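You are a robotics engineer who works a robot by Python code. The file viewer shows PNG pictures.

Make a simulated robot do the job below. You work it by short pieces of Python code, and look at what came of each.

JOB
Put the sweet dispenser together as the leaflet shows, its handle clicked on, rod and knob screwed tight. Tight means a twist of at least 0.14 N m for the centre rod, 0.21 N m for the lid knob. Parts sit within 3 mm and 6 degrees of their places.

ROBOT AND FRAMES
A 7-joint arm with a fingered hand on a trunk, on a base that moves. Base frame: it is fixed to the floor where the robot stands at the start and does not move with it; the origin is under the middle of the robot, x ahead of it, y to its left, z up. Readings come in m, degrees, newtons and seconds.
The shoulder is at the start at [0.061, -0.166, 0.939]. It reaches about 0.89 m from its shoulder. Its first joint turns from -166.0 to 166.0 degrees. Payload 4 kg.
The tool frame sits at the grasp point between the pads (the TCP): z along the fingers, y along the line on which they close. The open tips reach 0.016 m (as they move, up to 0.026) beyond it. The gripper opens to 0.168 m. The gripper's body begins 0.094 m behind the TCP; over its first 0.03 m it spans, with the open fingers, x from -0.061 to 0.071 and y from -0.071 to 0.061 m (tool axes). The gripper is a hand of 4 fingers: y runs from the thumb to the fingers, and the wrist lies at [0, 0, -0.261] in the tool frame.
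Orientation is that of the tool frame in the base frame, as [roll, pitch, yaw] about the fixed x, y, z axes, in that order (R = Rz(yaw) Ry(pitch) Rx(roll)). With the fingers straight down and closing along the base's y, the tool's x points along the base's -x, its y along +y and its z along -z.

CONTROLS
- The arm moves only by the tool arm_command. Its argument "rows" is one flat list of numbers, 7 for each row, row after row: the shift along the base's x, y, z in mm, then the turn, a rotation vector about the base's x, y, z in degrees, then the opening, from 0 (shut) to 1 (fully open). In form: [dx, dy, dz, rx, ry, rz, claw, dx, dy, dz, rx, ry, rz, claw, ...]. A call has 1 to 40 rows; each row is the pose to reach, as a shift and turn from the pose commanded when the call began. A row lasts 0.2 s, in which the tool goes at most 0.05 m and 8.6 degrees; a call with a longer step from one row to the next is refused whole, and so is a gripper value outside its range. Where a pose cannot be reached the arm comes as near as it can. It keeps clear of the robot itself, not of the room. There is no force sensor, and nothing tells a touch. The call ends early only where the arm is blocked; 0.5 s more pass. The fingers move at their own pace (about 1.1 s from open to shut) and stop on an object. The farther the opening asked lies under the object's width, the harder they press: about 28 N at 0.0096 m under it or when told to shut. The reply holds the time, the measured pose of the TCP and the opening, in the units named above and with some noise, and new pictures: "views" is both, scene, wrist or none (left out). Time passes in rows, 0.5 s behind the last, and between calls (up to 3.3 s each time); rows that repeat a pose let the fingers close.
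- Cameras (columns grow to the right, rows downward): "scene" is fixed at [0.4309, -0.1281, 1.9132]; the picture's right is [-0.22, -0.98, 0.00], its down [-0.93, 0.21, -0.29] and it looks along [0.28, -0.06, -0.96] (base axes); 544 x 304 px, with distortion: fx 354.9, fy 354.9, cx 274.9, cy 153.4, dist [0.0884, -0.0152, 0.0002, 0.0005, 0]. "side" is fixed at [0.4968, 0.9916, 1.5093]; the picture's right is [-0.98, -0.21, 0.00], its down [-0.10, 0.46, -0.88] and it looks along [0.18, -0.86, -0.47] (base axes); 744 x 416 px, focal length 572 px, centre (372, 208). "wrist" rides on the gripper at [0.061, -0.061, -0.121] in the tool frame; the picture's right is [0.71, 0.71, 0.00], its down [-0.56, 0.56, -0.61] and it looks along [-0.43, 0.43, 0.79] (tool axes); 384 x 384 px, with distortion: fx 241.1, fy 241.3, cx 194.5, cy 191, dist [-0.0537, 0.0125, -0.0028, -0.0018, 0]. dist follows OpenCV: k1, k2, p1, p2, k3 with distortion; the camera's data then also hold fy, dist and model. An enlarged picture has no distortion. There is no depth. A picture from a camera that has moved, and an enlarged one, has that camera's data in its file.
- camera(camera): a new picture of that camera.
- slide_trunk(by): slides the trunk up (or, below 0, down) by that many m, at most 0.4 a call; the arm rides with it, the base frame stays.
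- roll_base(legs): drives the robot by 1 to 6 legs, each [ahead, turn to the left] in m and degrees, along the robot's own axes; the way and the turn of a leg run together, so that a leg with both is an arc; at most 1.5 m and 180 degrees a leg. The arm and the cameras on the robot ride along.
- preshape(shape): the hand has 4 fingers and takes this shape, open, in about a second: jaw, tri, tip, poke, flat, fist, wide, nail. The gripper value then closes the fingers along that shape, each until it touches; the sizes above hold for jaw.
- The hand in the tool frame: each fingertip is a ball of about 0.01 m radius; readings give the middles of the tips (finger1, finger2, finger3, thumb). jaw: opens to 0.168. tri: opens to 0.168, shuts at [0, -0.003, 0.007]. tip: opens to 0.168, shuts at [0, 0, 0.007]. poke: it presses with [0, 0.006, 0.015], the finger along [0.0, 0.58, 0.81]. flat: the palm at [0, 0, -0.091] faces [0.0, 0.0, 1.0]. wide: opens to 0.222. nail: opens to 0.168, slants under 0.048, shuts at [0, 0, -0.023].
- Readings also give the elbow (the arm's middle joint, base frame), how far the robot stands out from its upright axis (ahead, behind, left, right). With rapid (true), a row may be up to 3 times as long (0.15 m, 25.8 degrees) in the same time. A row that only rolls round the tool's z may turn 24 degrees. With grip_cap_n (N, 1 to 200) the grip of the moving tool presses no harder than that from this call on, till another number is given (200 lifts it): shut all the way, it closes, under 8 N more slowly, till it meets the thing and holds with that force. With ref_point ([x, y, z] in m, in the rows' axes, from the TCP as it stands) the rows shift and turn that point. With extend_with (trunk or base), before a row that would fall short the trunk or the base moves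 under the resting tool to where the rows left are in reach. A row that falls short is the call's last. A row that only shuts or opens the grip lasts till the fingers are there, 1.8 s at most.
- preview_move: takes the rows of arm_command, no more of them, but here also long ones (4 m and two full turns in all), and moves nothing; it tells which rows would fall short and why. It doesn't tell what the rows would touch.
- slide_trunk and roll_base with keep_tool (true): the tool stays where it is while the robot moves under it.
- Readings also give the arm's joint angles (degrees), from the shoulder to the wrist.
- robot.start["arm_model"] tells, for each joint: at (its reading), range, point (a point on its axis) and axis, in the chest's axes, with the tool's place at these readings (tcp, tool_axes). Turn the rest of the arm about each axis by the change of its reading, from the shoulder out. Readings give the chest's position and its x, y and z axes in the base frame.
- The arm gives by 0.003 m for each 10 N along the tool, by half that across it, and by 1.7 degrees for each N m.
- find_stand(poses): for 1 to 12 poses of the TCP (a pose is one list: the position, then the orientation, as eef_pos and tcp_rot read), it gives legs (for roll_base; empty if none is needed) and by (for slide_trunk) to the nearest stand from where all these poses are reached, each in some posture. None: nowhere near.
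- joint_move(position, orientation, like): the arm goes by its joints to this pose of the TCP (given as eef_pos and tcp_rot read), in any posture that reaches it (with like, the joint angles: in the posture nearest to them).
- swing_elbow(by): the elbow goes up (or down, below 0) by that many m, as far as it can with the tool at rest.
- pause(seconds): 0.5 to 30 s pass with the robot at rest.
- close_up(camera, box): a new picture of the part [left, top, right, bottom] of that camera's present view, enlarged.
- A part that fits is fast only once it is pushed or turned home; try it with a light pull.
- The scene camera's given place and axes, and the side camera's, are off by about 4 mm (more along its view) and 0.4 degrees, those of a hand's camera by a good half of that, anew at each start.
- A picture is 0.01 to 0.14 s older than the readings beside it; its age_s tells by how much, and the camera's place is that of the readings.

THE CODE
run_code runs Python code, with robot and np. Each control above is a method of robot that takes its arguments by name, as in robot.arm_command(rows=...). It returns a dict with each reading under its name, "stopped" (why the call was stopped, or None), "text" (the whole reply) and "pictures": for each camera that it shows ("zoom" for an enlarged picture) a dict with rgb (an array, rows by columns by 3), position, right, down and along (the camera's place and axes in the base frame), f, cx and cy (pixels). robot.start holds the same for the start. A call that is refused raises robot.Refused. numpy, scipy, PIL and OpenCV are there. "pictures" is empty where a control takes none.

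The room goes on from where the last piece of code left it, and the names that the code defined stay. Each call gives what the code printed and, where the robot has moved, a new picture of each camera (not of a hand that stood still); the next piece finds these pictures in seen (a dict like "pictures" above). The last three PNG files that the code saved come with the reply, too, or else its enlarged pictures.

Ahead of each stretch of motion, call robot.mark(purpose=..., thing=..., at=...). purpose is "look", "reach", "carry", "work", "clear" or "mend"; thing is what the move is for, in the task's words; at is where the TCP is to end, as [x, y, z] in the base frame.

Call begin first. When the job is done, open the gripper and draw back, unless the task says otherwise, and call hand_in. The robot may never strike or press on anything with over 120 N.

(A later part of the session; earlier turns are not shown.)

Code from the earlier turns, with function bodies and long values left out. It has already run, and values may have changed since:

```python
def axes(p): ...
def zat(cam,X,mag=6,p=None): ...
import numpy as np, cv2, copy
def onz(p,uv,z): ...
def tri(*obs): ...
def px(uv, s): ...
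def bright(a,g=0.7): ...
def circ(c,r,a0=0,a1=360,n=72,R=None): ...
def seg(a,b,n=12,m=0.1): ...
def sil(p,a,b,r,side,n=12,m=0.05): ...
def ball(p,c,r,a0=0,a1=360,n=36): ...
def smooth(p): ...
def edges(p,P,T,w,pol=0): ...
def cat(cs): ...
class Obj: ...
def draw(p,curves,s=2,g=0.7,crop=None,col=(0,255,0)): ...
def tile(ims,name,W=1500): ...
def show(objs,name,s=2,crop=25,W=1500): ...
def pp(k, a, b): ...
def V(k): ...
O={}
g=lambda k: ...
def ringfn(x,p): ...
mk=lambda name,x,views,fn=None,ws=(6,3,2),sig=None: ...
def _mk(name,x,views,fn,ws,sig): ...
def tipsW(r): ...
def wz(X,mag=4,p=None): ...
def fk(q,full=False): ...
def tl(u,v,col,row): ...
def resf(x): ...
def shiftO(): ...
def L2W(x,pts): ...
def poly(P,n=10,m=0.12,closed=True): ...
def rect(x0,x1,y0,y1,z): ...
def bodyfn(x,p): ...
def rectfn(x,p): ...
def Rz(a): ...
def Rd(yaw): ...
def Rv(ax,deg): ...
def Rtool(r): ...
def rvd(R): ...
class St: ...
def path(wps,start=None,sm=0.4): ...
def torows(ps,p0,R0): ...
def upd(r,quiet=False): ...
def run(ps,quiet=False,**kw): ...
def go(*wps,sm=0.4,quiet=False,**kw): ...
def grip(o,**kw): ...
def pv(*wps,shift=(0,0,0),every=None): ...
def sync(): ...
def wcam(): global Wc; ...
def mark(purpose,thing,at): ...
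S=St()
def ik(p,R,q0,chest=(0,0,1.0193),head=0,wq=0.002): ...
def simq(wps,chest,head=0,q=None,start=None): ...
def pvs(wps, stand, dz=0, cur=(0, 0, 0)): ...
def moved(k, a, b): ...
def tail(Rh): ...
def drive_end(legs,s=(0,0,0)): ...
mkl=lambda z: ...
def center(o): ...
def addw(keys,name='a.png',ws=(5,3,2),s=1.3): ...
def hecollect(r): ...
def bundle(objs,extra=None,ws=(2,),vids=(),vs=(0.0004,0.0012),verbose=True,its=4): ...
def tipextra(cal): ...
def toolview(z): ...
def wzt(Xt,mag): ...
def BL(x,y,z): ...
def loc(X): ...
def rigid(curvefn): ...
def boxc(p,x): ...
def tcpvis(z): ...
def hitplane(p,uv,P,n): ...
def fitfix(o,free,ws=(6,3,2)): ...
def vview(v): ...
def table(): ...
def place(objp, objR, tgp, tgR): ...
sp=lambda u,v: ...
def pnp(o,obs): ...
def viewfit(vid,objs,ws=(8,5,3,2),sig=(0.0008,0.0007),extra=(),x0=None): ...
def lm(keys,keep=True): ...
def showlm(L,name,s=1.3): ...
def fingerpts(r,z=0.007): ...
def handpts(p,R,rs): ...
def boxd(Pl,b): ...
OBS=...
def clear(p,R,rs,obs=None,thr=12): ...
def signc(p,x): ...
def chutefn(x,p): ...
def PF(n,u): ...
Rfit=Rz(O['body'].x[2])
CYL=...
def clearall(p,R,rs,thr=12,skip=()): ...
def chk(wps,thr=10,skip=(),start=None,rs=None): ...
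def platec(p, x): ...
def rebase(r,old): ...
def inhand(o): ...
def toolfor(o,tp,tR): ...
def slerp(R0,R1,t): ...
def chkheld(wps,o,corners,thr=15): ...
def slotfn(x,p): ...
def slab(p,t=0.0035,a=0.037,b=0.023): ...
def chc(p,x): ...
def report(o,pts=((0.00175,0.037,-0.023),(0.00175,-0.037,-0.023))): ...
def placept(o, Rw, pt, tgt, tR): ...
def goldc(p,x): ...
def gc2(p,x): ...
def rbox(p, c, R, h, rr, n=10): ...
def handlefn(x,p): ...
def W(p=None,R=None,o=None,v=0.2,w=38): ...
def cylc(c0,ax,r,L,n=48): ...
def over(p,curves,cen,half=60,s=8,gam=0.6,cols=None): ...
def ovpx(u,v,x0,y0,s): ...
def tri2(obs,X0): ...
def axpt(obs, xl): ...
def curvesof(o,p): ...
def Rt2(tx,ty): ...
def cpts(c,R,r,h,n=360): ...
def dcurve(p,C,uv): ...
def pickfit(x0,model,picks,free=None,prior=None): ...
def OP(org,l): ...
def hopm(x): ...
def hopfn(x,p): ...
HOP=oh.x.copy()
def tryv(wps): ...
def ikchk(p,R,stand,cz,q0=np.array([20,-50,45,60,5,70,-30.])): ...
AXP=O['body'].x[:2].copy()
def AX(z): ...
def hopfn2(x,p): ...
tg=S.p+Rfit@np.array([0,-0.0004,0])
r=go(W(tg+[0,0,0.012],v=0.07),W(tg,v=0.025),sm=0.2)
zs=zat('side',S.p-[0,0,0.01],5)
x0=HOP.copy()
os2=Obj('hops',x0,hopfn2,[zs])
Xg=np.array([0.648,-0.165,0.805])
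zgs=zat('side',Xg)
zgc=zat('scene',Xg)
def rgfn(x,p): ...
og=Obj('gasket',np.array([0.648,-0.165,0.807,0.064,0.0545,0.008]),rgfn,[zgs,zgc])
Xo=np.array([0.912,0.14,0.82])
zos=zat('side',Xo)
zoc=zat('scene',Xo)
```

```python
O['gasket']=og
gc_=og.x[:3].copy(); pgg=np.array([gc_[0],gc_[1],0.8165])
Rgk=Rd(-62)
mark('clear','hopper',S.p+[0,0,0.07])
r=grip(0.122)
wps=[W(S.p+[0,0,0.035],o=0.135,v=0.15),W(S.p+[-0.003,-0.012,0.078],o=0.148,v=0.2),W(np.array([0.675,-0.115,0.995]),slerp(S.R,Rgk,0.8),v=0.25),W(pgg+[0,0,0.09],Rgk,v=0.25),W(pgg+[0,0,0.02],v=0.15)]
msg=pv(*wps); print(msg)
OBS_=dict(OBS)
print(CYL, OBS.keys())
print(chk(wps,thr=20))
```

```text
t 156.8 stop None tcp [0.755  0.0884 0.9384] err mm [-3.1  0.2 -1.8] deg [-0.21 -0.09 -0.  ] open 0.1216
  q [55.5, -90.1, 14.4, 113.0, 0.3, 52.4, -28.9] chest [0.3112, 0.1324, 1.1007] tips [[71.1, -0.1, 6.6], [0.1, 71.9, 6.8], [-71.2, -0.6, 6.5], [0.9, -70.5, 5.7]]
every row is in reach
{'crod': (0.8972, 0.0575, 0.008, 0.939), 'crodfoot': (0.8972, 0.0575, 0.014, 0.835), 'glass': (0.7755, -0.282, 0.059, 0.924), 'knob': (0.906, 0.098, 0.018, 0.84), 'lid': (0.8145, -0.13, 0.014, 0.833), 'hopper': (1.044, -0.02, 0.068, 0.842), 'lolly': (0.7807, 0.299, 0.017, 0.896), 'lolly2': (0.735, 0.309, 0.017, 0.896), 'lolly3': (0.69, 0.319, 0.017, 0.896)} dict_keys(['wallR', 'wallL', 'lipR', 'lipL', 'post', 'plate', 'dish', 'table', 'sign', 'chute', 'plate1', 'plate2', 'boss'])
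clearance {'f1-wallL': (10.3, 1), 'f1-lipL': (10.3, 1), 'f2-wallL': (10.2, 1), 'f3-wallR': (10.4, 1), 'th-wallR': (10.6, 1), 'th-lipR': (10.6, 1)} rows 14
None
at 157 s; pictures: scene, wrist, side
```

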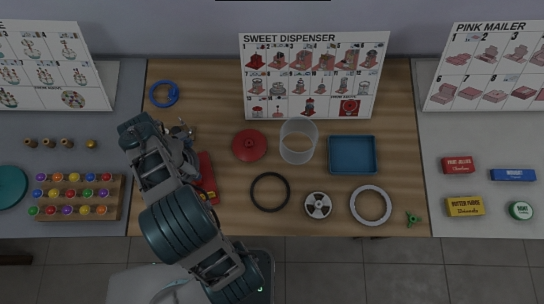

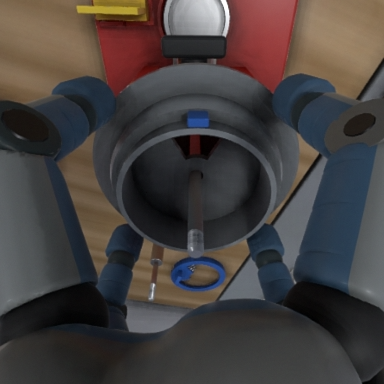

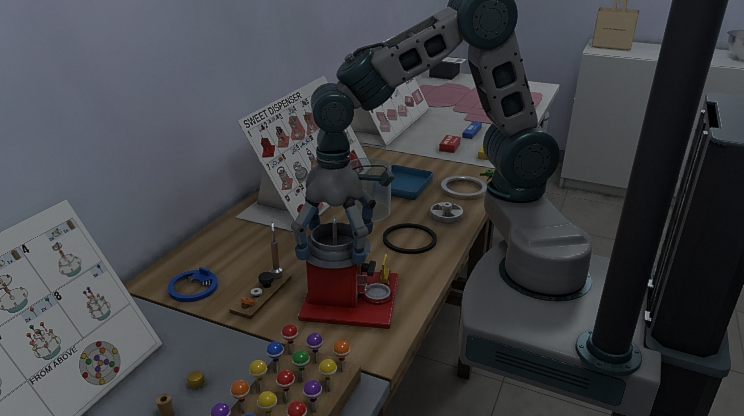

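```python
CYL.pop('hopper'); CYL['hopA']=(AXP[0],AXP[1],0.068,0.922); CYL['hopB']=(AXP[0],AXP[1],0.0515,0.939); CYL['hopC']=(AXP[0],AXP[1],0.046,0.950)
CYL['wheel']=(0.574,-0.303,0.042,0.818); CYL['lidrim']=(0.8145,-0.13,0.058,0.812)
chk(wps,thr=20)
mark('reach','gasket',pgg)
r=go(*wps); hecollect(r)
L=lm(['gasket'],keep=False); viewfit(S.n,[],extra=L)
tile([over(L[0][1],curvesof(og,L[0][1]),gc_,190,2)],'ov.png')
```

```text
clearance {'f1-wallL': (10.3, 1), 'f1-lipL': (10.3, 1), 'f1-hopA': (5.0, 1), 'f1-hopB': (9.8, 1), 'f1-hopC': (14.7, 1), 'f2-wallL': (10.2, 1), 'f2-hopA': (4.9, 1), 'f2-hopB': (9.3, 1), 'f2-hopC': (14.2, 1), 'f3-wallR': (10.4, 1), 'f3-hopA': (5.1, 1), 'f3-hopB': (10.5, 1), 'f3-hopC': (15.4, 1), 'th-wallR': (10.6, 1), 'th-lipR': (10.6, 1), 'th-hopA': (5.2, 1), 'th-hopB': (10.9, 1), 'th-hopC': (15.8, 1)} rows 14
t 160.1 stop None tcp [ 0.6446 -0.1657  0.8356] err mm [-3.3 -0.6 -0.9] deg [ 0.14 -0.04 -0.2 ] open 0.1477
  q [84.8, -76.5, 25.7, 123.7, -0.2, 30.6, -49.4] chest [0.3105, 0.1312, 1.1029] tips [[83.6, 0.6, 7.0], [-0.1, 82.7, 6.8], [-83.8, 0.5, 7.6], [0.4, -84.8, 5.7]]
view 72 [ 0.95 -0.98  0.33] [0.009 0.007 0.001] inl 105 / 150 vis-cmd [-1.29 -0.56 -1.18] [ 0.18 -0.11 -0.18]
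crop origin 0 14 scale 2
at 160 s; pictures: scene, wrist, side, ov.png
```

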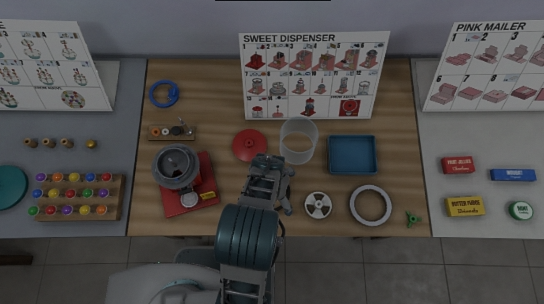

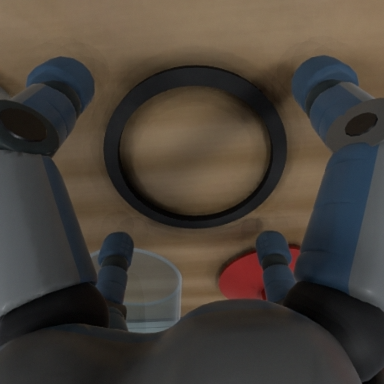

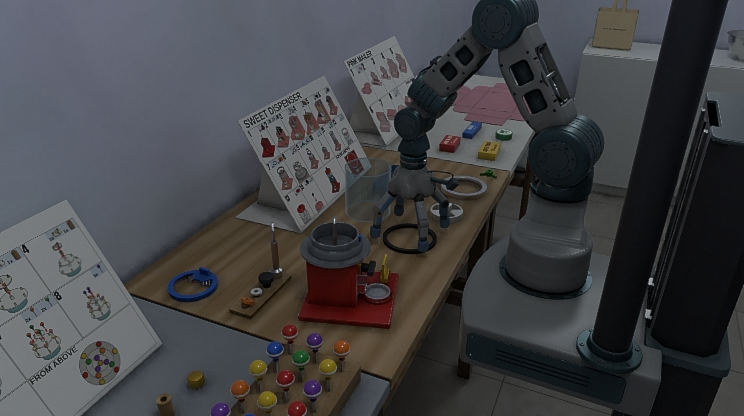

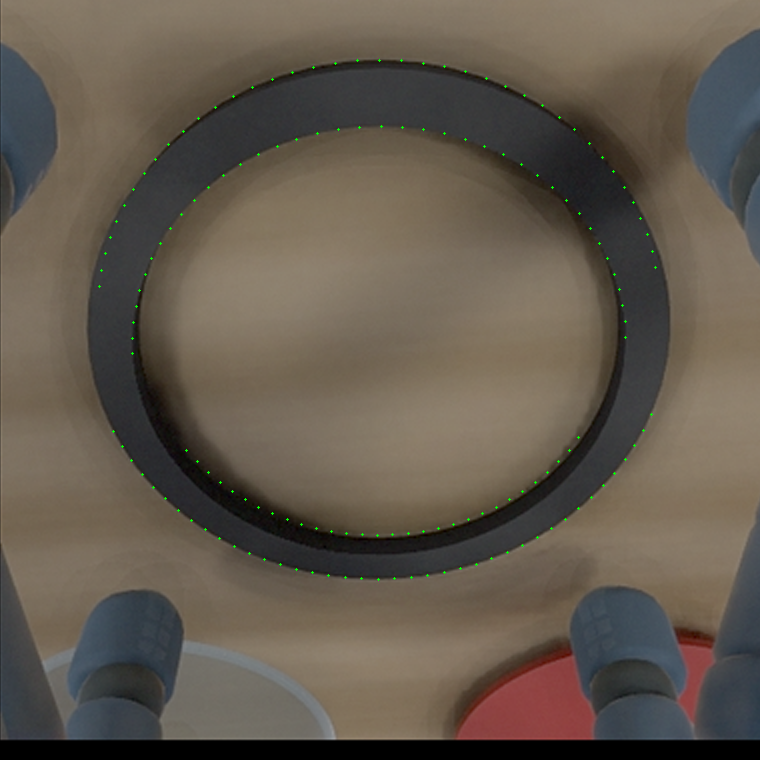

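```python
zos=zat('side',Xo); zoc=zat('scene',Xo)
zHs=zat('side',AX(0.94)); zHc=zat('scene',AX(0.94))
tg=S.p+np.array([0.0012,0.0005,-0.019])
mark('reach','gasket',tg)
r=go(W(tg,o=0.144,v=0.07))
r=grip(0.116,grip_cap_n=12); hecollect(r)
zs=zat('side',gc_,5)
tile([over(zs,[],gc_,200,3)],'ov.png')
```

```text
t 161.2 stop None tcp [ 0.6474 -0.1639  0.8165] err mm [-1.7  0.7 -1. ] deg [ 0.14 -0.04 -0.2 ] open 0.144
  q [84.3, -76.0, 29.1, 123.6, -0.2, 27.3, -49.3] chest [0.3106, 0.1312, 1.1029] tips [[81.5, 0.8, 7.6], [0.0, 82.4, 6.7], [-82.9, 0.1, 6.6], [-0.5, -81.2, 5.6]]
t 162.3 stop None tcp [ 0.6472 -0.164   0.817 ] err mm [-1.9  0.6 -0.5] deg [ 0.14 -0.04 -0.2 ] open 0.1198
  q [84.3, -76.1, 29.0, 123.6, -0.1, 27.3, -49.3] chest [0.3105, 0.1312, 1.1029] tips [[69.9, -0.2, 7.0], [-0.6, 71.6, 7.2], [-69.9, -0.1, 6.7], [0.1, -67.7, 7.4]]
crop origin 171 3 scale 3
at 162 s; pictures: scene, wrist, side, ov.png
```

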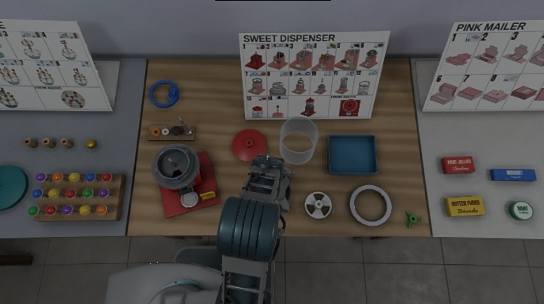

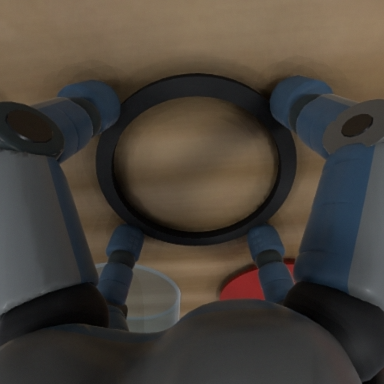

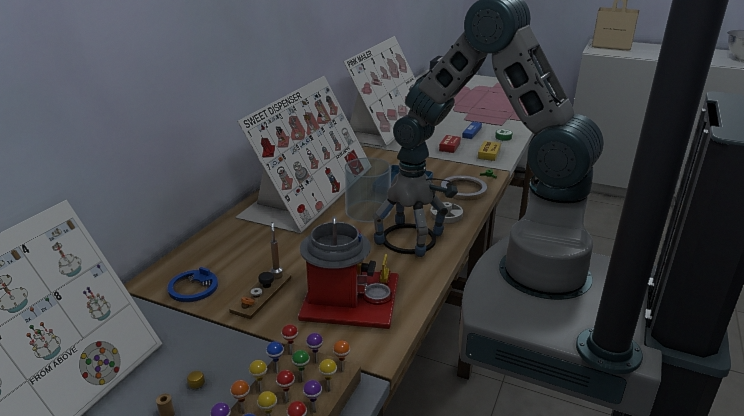

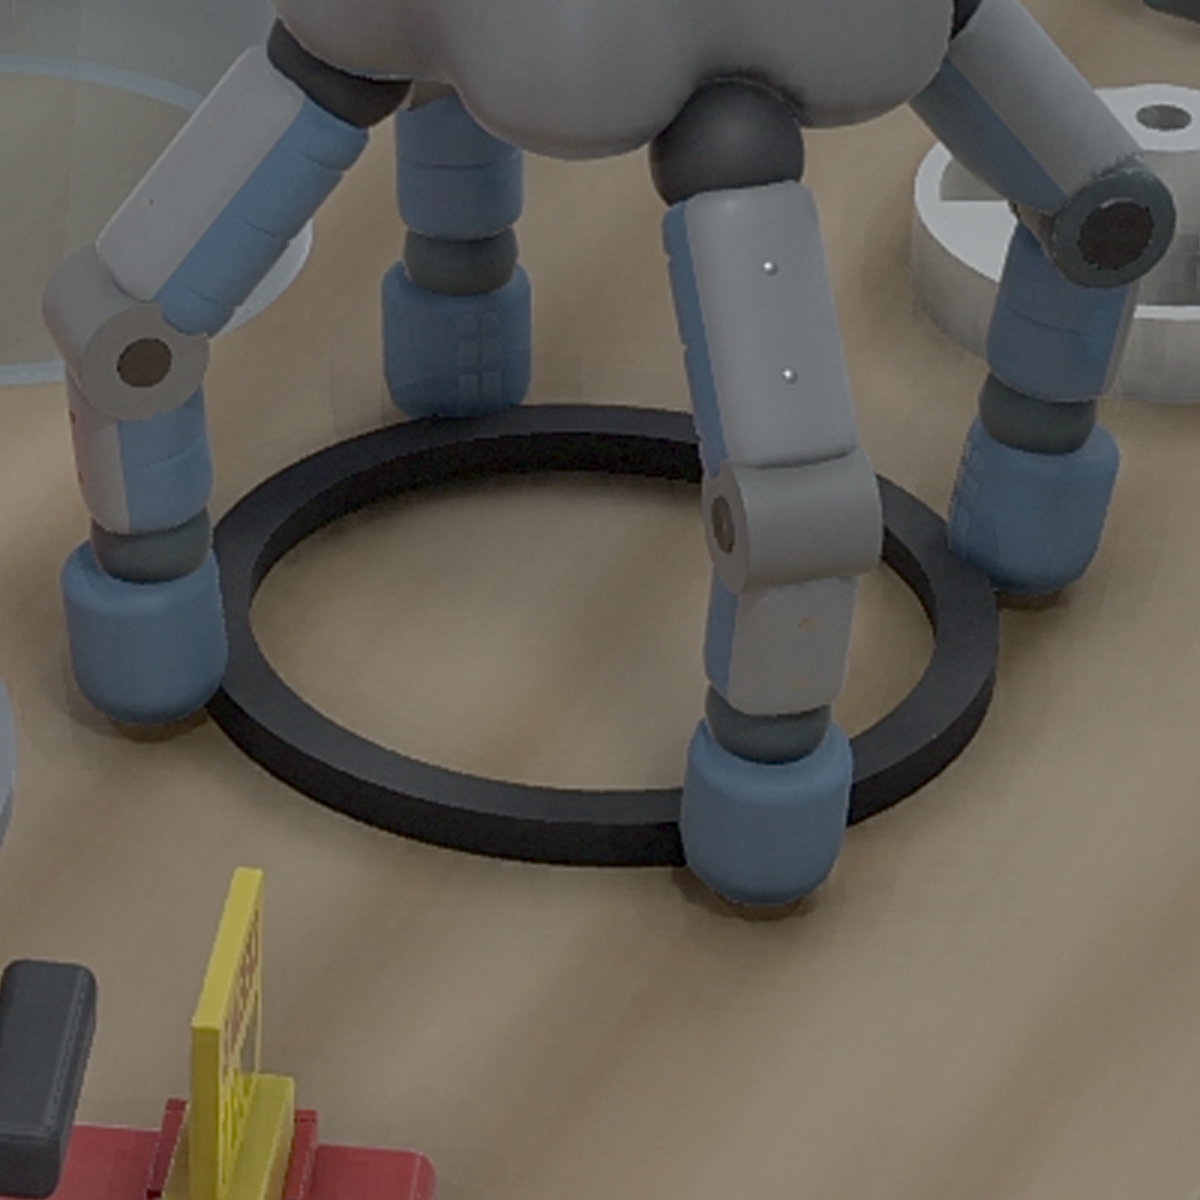

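```python
tips=np.array(r['fingertips']); 
pv_=S.p+np.array([-0.0012,-0.0005,-0.0012])
TW=pv_+(S.R@tips.T).T; print(TW)
cur=[]
for t_ in TW:
    v=np.array(zs['along']); u1=np.array(zs['right']); u2=np.array(zs['down']); th=np.linspace(0,2*np.pi,40)
    cur.append(t_+0.010*(np.outer(np.cos(th),u1)+np.outer(np.sin(th),u2)))
    cur.append(cpts(np.array([t_[0],t_[1],0.7992]),np.eye(3),0.004,0,16))
cur+=curvesof(og,zs)
tile([over(zs,cur,gc_,200,3)],'ov.png')
```

```text
[[ 0.6149 -0.1035  0.8093]
 [ 0.7114 -0.132   0.8091]
 [ 0.6806 -0.2269  0.8096]
 [ 0.588  -0.1968  0.8089]]
crop origin 171 3 scale 3
at 162 s; pictures: ov.png
```

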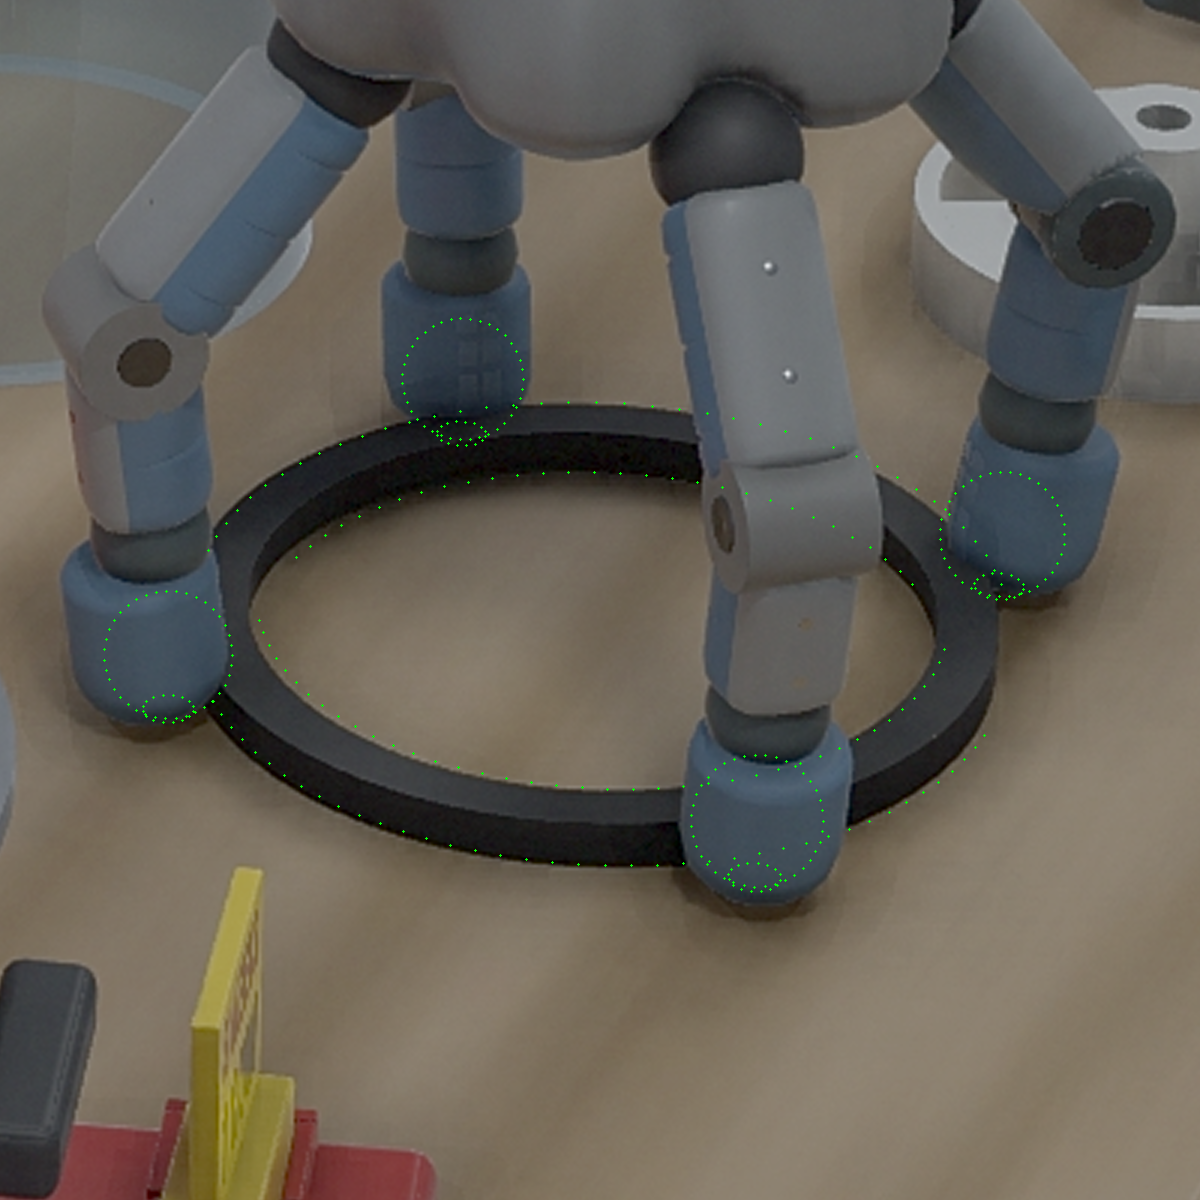

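```python
mark('carry','gasket',AX(0.9395))
zw0=wzt(np.array([0,0,0.012]),1.6)
r=go(W(S.p+[0,0,0.035],v=0.08)); hecollect(r)
zw=wzt(np.array([0,0,0.012]),1.6)
zs=zat('side',S.p-[0,0,0.01],5)
tile([over(zw0,[],S.p*0+tg-[0,0,0.012],190,2),over(zw,[],S.p-[0,0,0.012],190,2)],'ov.png',W=1600)
```

```text
t 163.7 stop None tcp [ 0.646  -0.1646  0.8524] err mm [-3.1 -0.  -0.1] deg [ 0.14 -0.04 -0.3 ] open 0.1197
  q [84.0, -75.7, 22.5, 124.1, -0.2, 33.4, -49.4] chest [0.3105, 0.1312, 1.1029] tips [[69.9, -0.2, 7.0], [-0.6, 71.6, 7.2], [-69.9, -0.1, 6.7], [0.1, -67.7, 7.4]]
crop origin 5 3 scale 2
crop origin 4 2 scale 2
at 164 s; pictures: scene, wrist, side, ov.png
```

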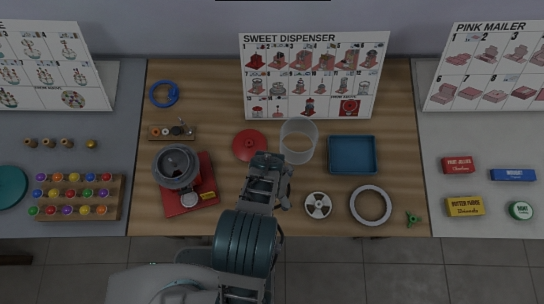

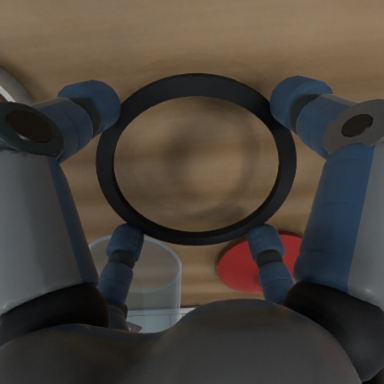

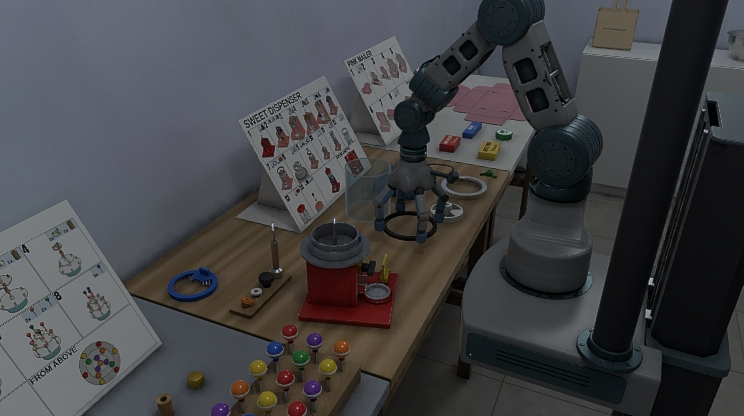

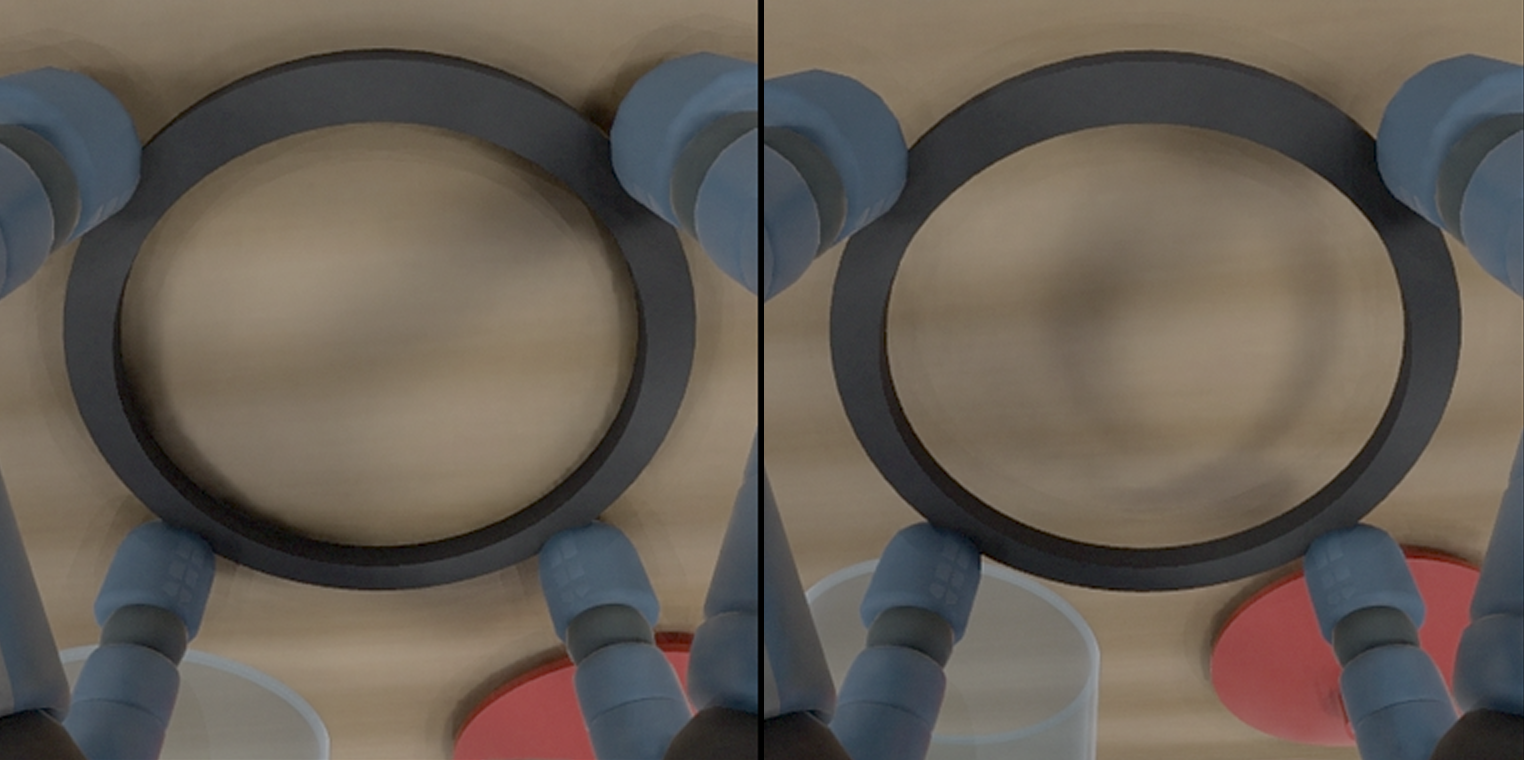

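```python
x0=HOP.copy(); x0[:3]=AX(0.950); x0[3:5]=0
oH=Obj('hop',x0,hopfn,[zHs,zHc]); fitfix(oH,[0,1,2,3,4],ws=(5,3,2)); print('hopper',loc(oH.x[:3]),np.degrees(oH.x[3:5]))
O['hop']=oH
def rgfn2(x,p):
    c=x[:3]; R=Rt2(x[3],x[4]); lo=c-R[:,2]*x[7]
    dv=np.array(p['position'])-c; az=np.degrees(np.arctan2(dv[1],dv[0])); D=np.hypot(dv[0],dv[1])
    ao=np.degrees(np.arccos(min(x[5]/D,1))); ai=np.degrees(np.arccos(min(x[6]/D,1)))
    L=[circ(c,x[5],az+ao+8,az+360-ao-8,50,R=R)]
    if ao>15: L+=[circ(lo,x[5],az-ao+8,az+ao-8,24,R=R)]
    if ai>15: L+=[circ(c,x[6],az-ai+8,az+ai-8,24,R=R)]
    L+=[circ(lo,x[6],az+ai+25,az+360-ai-25,40,R=R)]
    return L
x0=np.r_[S.p+[0,0,-0.0105],0,0,og.x[3:6]]
ogh=Obj('gh',x0,rgfn2,[zw]); fitfix(ogh,[0,1,2,3,4],ws=(8,5,3,2))
pt,Rt_=tcpvis(zw)[:2]
print('gasket in tool',Rt_.T@(ogh.x[:3]-pt)*1000,np.degrees(ogh.x[3:5]))
off=ogh.x[:3]-pt; print(off)
Rk=Rd(-42)
offk=Rk@Rt_.T@off
hov=AX(0.975)-np.r_[offk[:2],0]+np.array([0.0003,0,0])
wps=[W(S.p+[0.005,0.012,0.09],v=0.25),W(np.array([0.70,-0.04,1.018]),slerp(S.R,Rk,0.6),v=0.25),W(hov+[-0.002,-0.005,0.043],Rk,v=0.2),W(hov,v=0.1)]
print(pv(*wps)); chk(wps,thr=20,rs=[0.073]*4)
```

```text
hop [ 0.758   0.0897  0.9504 -0.0007  0.      0.0461  0.043   0.0515  0.011   0.0281  0.0681  0.005   0.0045  0.028 ] ['side 0.10px 267/294', 'scene 0.09px 211/258']
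hopper [ -0.2656   0.6682 950.3725] [-0.0391  0.0026]
gh [ 0.65   -0.165   0.843  -0.0001 -0.0023  0.0641  0.0547  0.0078] ['wrist 0.14px 92/138']
gasket in tool [-0.2675  1.9619  9.8609] [-0.0045 -0.1338]
[ 0.0019  0.0007 -0.0099]
every row is in reach
clearance {} rows 13
at 164 s; pictures: scene, wrist, side
```

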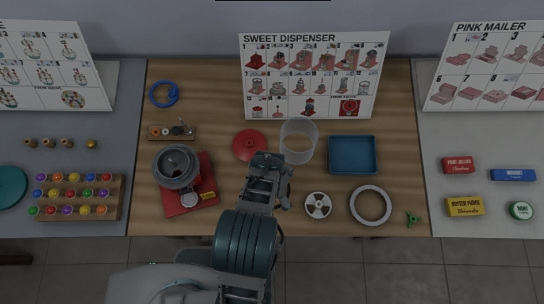

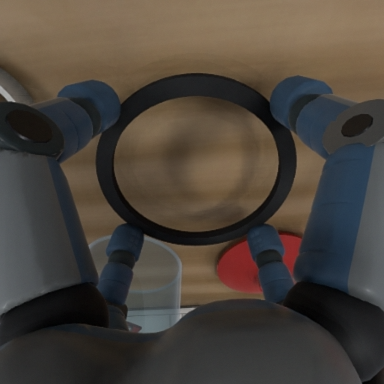

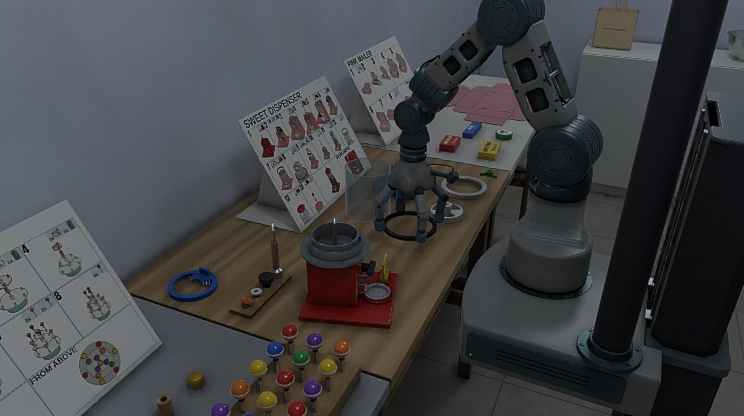

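```python
mark('carry','gasket',AX(0.9395))
r=go(*wps); hecollect(r)
L=lm(['hop'],keep=False); viewfit(S.n,[],extra=L)
zw=wzt(np.array([0,0,0.012]),1.6); zs=zat('side',S.p-[0,0,0.015],5)
x0=np.r_[S.p+offk,0,0,og.x[3:6]]
ogh=Obj('gh',x0,rgfn2,[zw,zs]); fitfix(ogh,[0,1,2,3,4],ws=(8,5,3,2)); print(loc(ogh.x[:3]),np.degrees(ogh.x[3:5]))
tile([over(zw,curvesof(ogh,zw)+curvesof(oH,zw),S.p-[0,0,0.012],190,2),over(zs,curvesof(ogh,zs),S.p-[0,0,0.012],190,2)],'ov.png',W=1600)
```

```text
t 166.8 stop None tcp [0.7553 0.0876 0.974 ] err mm [-1.8 -0.2 -1. ] deg [ 0.14  0.01 -0.1 ] open 0.1196
  q [55.9, -90.0, 11.3, 109.8, -0.3, 58.8, -27.0] chest [0.3101, 0.1328, 1.1015] tips [[69.9, -0.2, 7.0], [0.3, 71.1, 6.2], [-69.9, -0.1, 6.7], [0.1, -67.7, 7.4]]
view 76 [ 0.54 -0.07  0.25] [-0.001  0.004  0.   ] inl 188 / 258 vis-cmd [-0.72  0.06 -0.62] [ 0.22  0.06 -0.1 ]
gh [ 0.758   0.0891  0.9643 -0.0003 -0.0004  0.0641  0.0547  0.0078] ['wrist 0.30px 96/138', 'side 0.38px 64/138']
[ -0.3182   0.0908 964.2958] [-0.0184 -0.0225]
crop origin 1 4 scale 2
crop origin 181 6 scale 2
at 167 s; pictures: scene, wrist, side, ov.png
```

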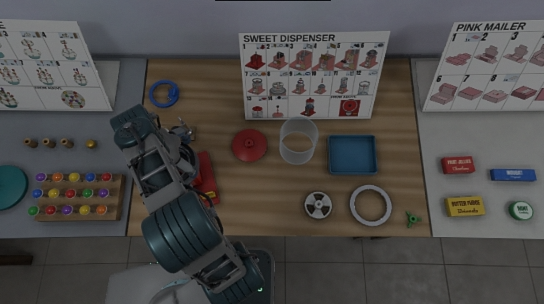

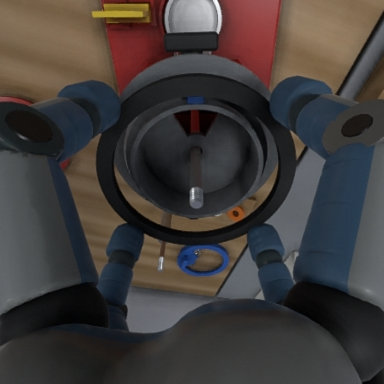

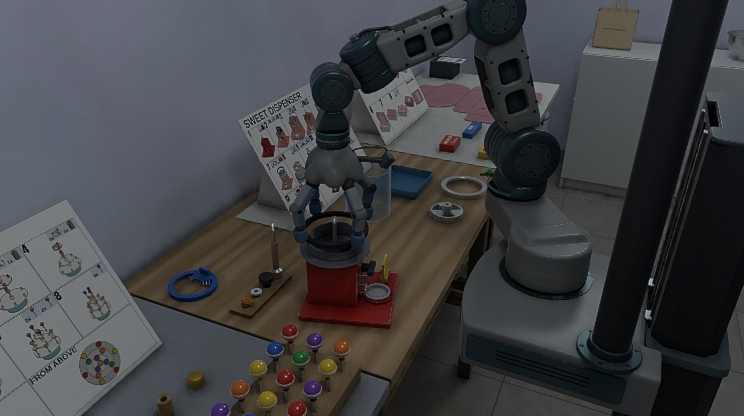

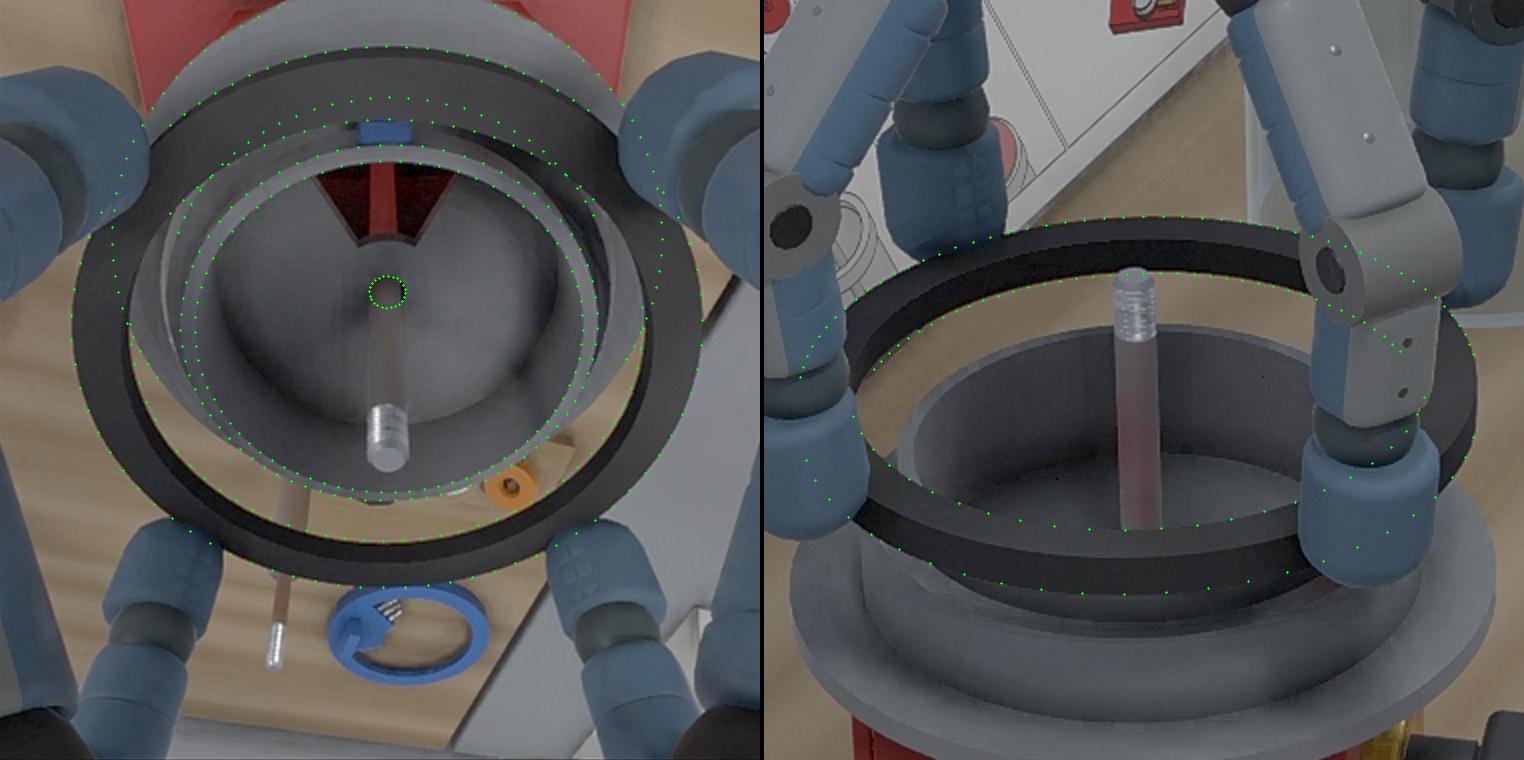

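```python
tg=S.p+Rfit@np.array([0.0001,0.0004,-0.0343])
mark('carry','gasket',tg)
r=go(W(tg+[0,0,0.006],v=0.07),W(tg,v=0.03),sm=0.2); hecollect(r)
zs=zat('side',S.p-[0,0,0.015],5)
Xo2=np.array([0.917,0.160,0.818])
tile([over(zos,[],Xo2,60,7),over(zoc,[],Xo2,42,10)],'ov2.png',W=2000)
tile([over(zs,[],S.p-[0,0,0.012],200,2)],'ov.png',W=1600)
```

```text
t 168.3 stop None tcp [0.7545 0.0881 0.9398] err mm [-2.7 -0.1 -0.9] deg [ 0.14  0.01 -0.1 ] open 0.1196
  q [56.0, -90.2, 14.8, 112.7, -0.3, 52.6, -27.0] chest [0.3102, 0.1328, 1.1015] tips [[69.9, -0.2, 7.0], [0.3, 71.1, 6.2], [-69.9, -0.1, 6.7], [0.1, -67.7, 7.4]]
crop origin 273 179 scale 7
crop origin 186 126 scale 10
crop origin 170 -3 scale 2
at 168 s; pictures: scene, wrist, side, ov2.png, ov.png
```

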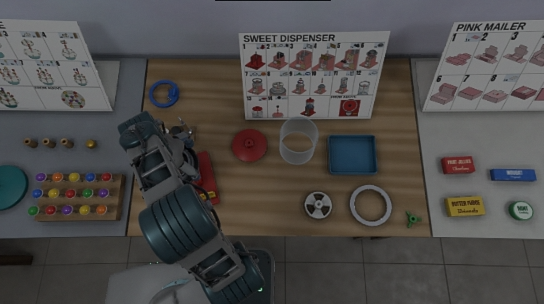

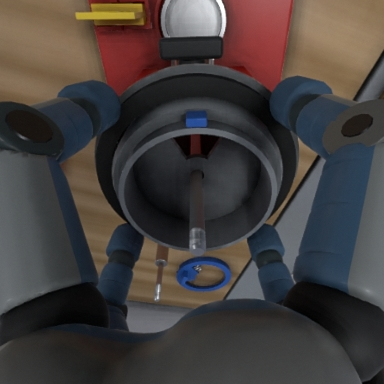

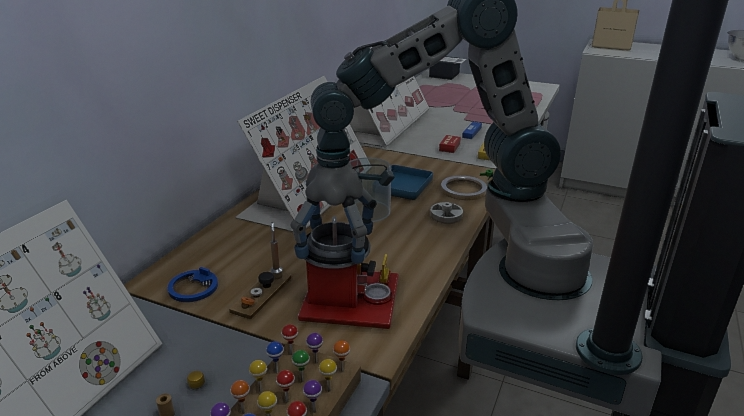

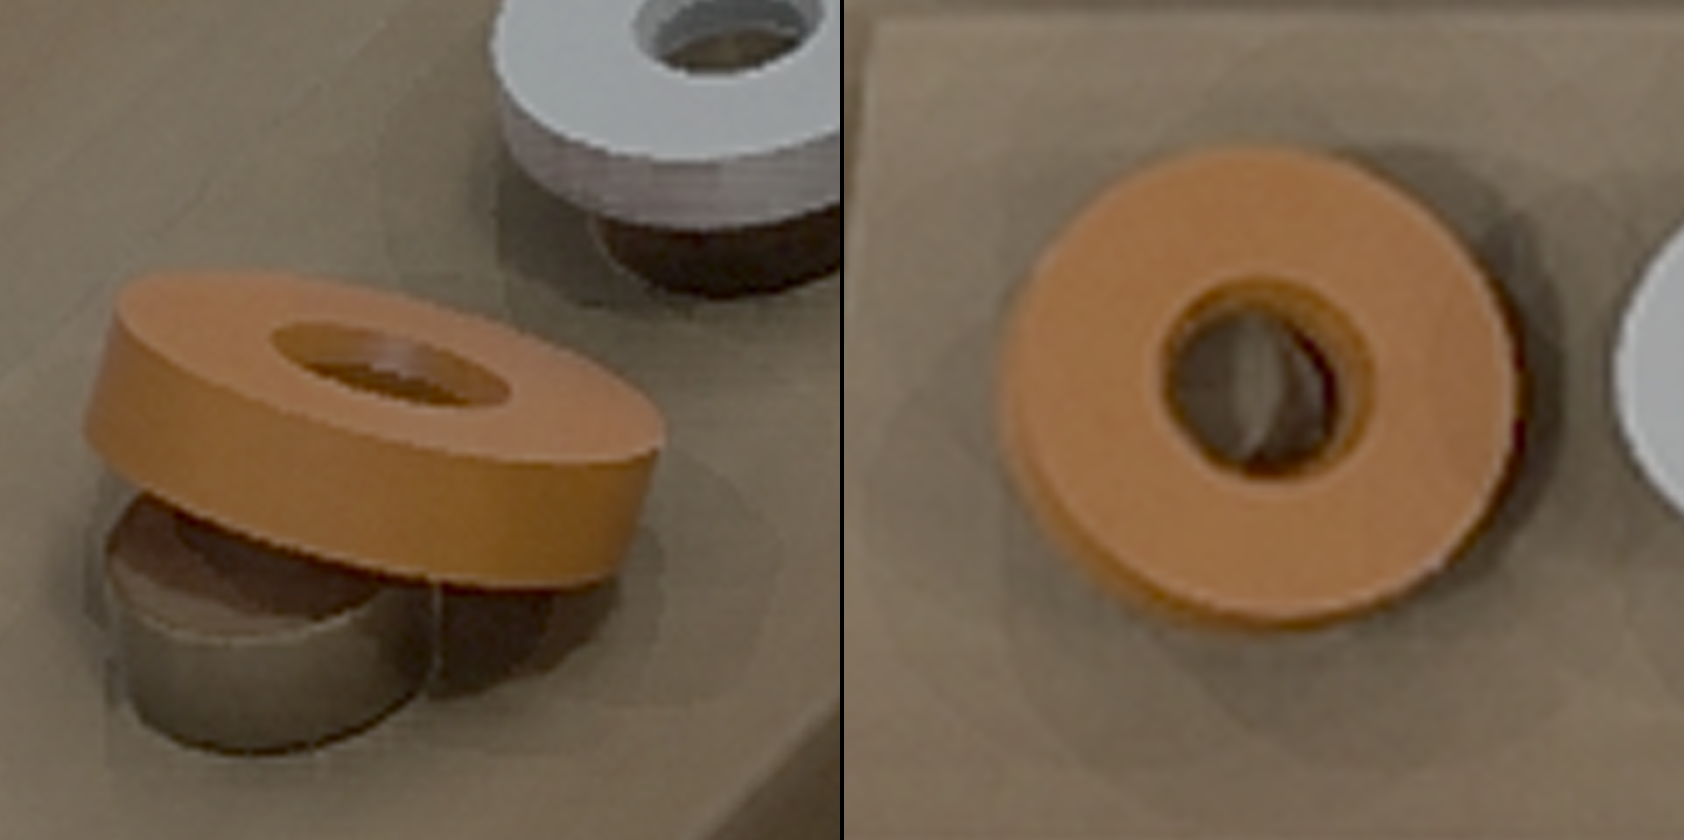

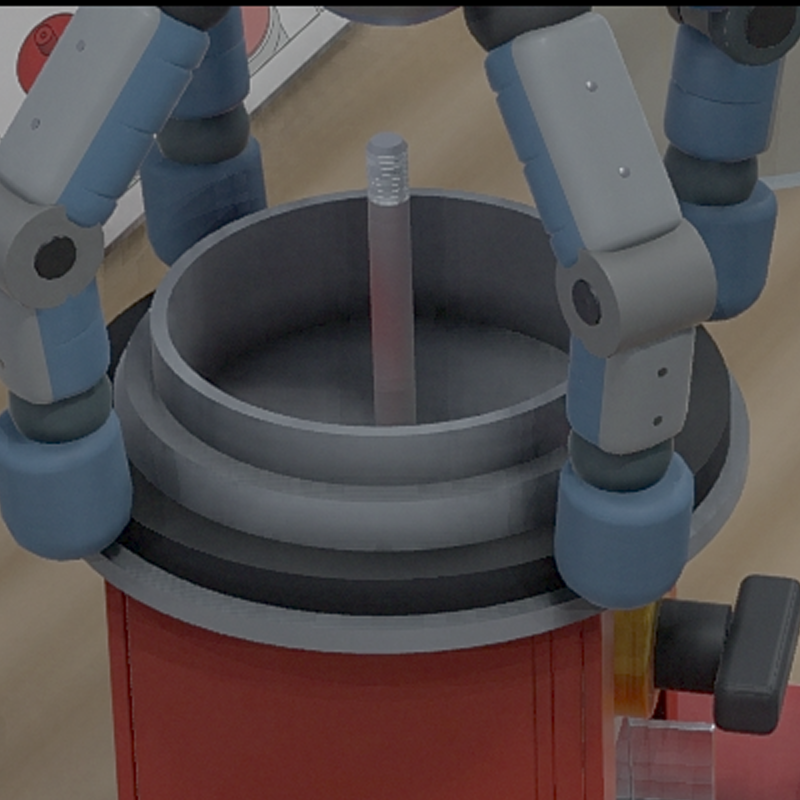

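```python
def wm(x):
    c=x[:3]; R=Rt2(x[3],x[4])
    return dict(o=cpts(c,R,x[5],0),i=cpts(c,R,x[6],0),b=cpts(c,R,x[5],-x[7]))
b1=(273,179,7); b2=(186,126,10)
sh=lambda l:[(u-844,v) for u,v in l]
picks=[(zos,'o',OP(b1,[(118,305),(220,272),(420,302),(600,375),(664,432),(560,463),(380,438),(220,380)])),(zos,'i',OP(b1,[(270,335),(360,322),(470,355),(513,392),(440,406),(330,378)])),(zos,'b',OP(b1,[(250,540),(400,582),(520,590)])),
(zoc,'o',OP(b2,sh([(1255,146),(1515,380),(1270,617),(1100,560),(1440,560),(1100,205)]))),(zoc,'i',OP(b2,sh([(1160,385),(1265,277),(1378,385),(1268,488)])))]
xo=pickfit([0.917,0.158,0.821,0.3,-0.25,0.013,0.005,0.006],wm,picks); print(xo*1000)
def wfn(x,p):
    c=x[:3]; R=Rt2(x[3],x[4]); dv=R.T@(np.array(p['position'])-c); az=np.degrees(np.arctan2(dv[1],dv[0]))
    L=[circ(c,x[5],n=48,R=R),circ(c,x[6],n=24,R=R)]
    if np.hypot(dv[0],dv[1])>0.4*dv[2]: L+=[circ(c-R[:,2]*x[7],x[5],az-65,az+65,20,R=R)]
    return L
oo=Obj('orange',xo,wfn,[zos,zoc]); oo.fit(ws=(2,1.5)); oo.rep(); print(oo.x*1000)
no=Rt2(*oo.x[3:5])[:,2]; print('normal',no,'tilt',np.degrees(np.arccos(no[2])),'towards',np.degrees(np.arctan2(no[1],no[0])))
oww=Obj('ww',np.array([0.914,0.130,0.820,0,0,0.011,0.0043,0.004]),wfn,[zos,zoc]); oww.fit(ws=(5,3,2)); oww.rep(); print(oww.x*1000)
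tile([over(zos,curvesof(oo,zos)+curvesof(oww,zos),Xo,90,4),over(zoc,curvesof(oo,zoc)+curvesof(oww,zoc),Xo,72,5)],'ov2.png',W=2000)
```

```text
rms px 0.38 max 1.07
[ 918.6513  159.2687  820.5946  492.9275 -205.423    13.0087    5.8271    6.3431]
orange [ 0.9188  0.1592  0.8205  0.4847 -0.1959  0.013   0.0056  0.0061] ['side 0.07px 92/92', 'scene 0.09px 69/72']
[ 918.7722  159.2041  820.5317  484.7394 -195.9329   12.9968    5.6061    6.0692]
normal [-0.1871 -0.463   0.8664] tilt 29.956542806801934 towards -112.00867921251324
ww [ 0.914   0.1299  0.82   -0.0029 -0.0021  0.011   0.0043  0.004 ] ['side 0.07px 92/92', 'scene 0.09px 83/92']
[914.0184 129.8839 820.0164  -2.9447  -2.0755  11.0386   4.3131   4.0215]
crop origin 280 109 scale 4
crop origin 193 96 scale 5
at 168 s; pictures: ov2.png
```

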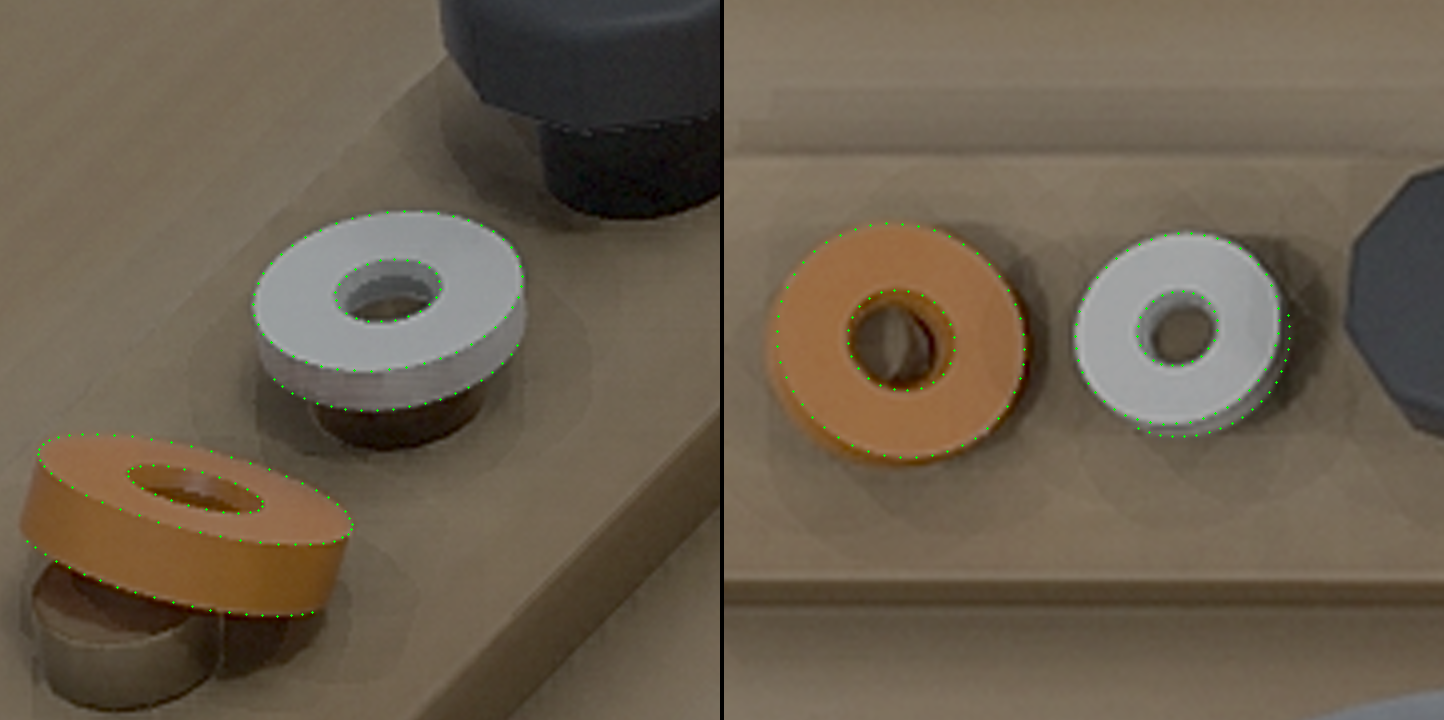

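```python
O['orange']=oo; O['ww']=oww
sc=robot.camera(camera='scene')['pictures']['scene']; sc['cam']='scene'
for uv in [(90,143),(66,143),(147,60),(135,180)]: print(uv,np.asarray(onz(sc,uv,0.81)).ravel())
CYL['ww']=(0.914,0.130,0.0111,0.820); CYL['gasket']=(AXP[0],AXP[1],0.0645,0.930); CYL['blue']=(1.058,0.119,0.051,0.822); CYL['goldthing']=(*np.asarray(onz(sc,(90,143),0.81)).ravel()[:2],0.02,0.83)
om=oo.x[:3]-no*0.003; print(om)
upd_=np.array([np.cos(np.radians(68)),np.sin(np.radians(68)),0])
pgo=np.array([om[0],om[1],0.8203+0.007])+upd_*0.0007
Ro_=Rd(-120)
for rs_ in ([0.124,0.029,0.124,0.029],[0.097,0.021,0.097,0.021]):
    print(clearall(pgo,Ro_,rs_,thr=25))
wps=[W(S.p+[0,0,0.04],v=0.2),W(S.p+[0.01,0.005,0.085],Rd(-50),o=0.12,v=0.2),W(np.array([0.89,0.15,1.0]),Rd(-112),o=0.05,v=0.22),W(pgo+[0,0,0.12],Ro_,o=0.042,v=0.2),W(pgo+[0,0,0.025],v=0.14)]
print(pv(*wps)); chk(wps,thr=20,rs=[0.124,0.094,0.124,0.094]); chk(wps,thr=20,rs=[0.124,0.03,0.124,0.03])
```

```text
(90, 143) [0.9266 0.369  0.81  ]
(66, 143) [0.9421 0.4415 0.81  ]
(147, 60) [1.1954 0.1575 0.81  ]
(135, 180) [0.7731 0.2425 0.81  ]
[0.9193 0.1606 0.8179]
{'f1-table': 11.6, 'f2-table': 11.6, 'f2-ww': 14.4, 'f3-table': 11.6, 'f3-crod': 12.5, 'f3-crodfoot': 8.1, 'f3-knob': 15.9, 'th-table': 11.6}
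{'f1-table': 11.6, 'f2-table': 11.6, 'f2-ww': 11.0, 'f3-table': 11.6, 'f3-crod': 13.9, 'f3-crodfoot': 7.9, 'f3-knob': 1.6, 'th-table': 11.6, 'th-ww': 23.0}
every row is in reach
clearance {'f2-hopA': (19.8, 1), 'f2-gasket': (19.3, 1), 'f3-crod': (12.5, 15), 'f2-blue': (14.6, 18), 'f3-crodfoot': (18.1, 18)} rows 18
clearance {'f2-post': (13.4, 1), 'f2-hopA': (6.4, 1), 'f2-hopB': (-9.5, 1), 'f2-hopC': (-12.0, 1), 'f2-gasket': (-1.6, 1), 'th-lipR': (16.9, 1), 'th-post': (11.4, 3), 'th-hopA': (6.4, 1), 'th-hopB': (-9.5, 1), 'th-hopC': (-12.0, 1), 'th-gasket': (-1.6, 1), 'f3-crod': (12.5, 15), 'f3-crodfoot': (18.1, 18)} rows 18
at 168 s; pictures: scene, wrist, side
```

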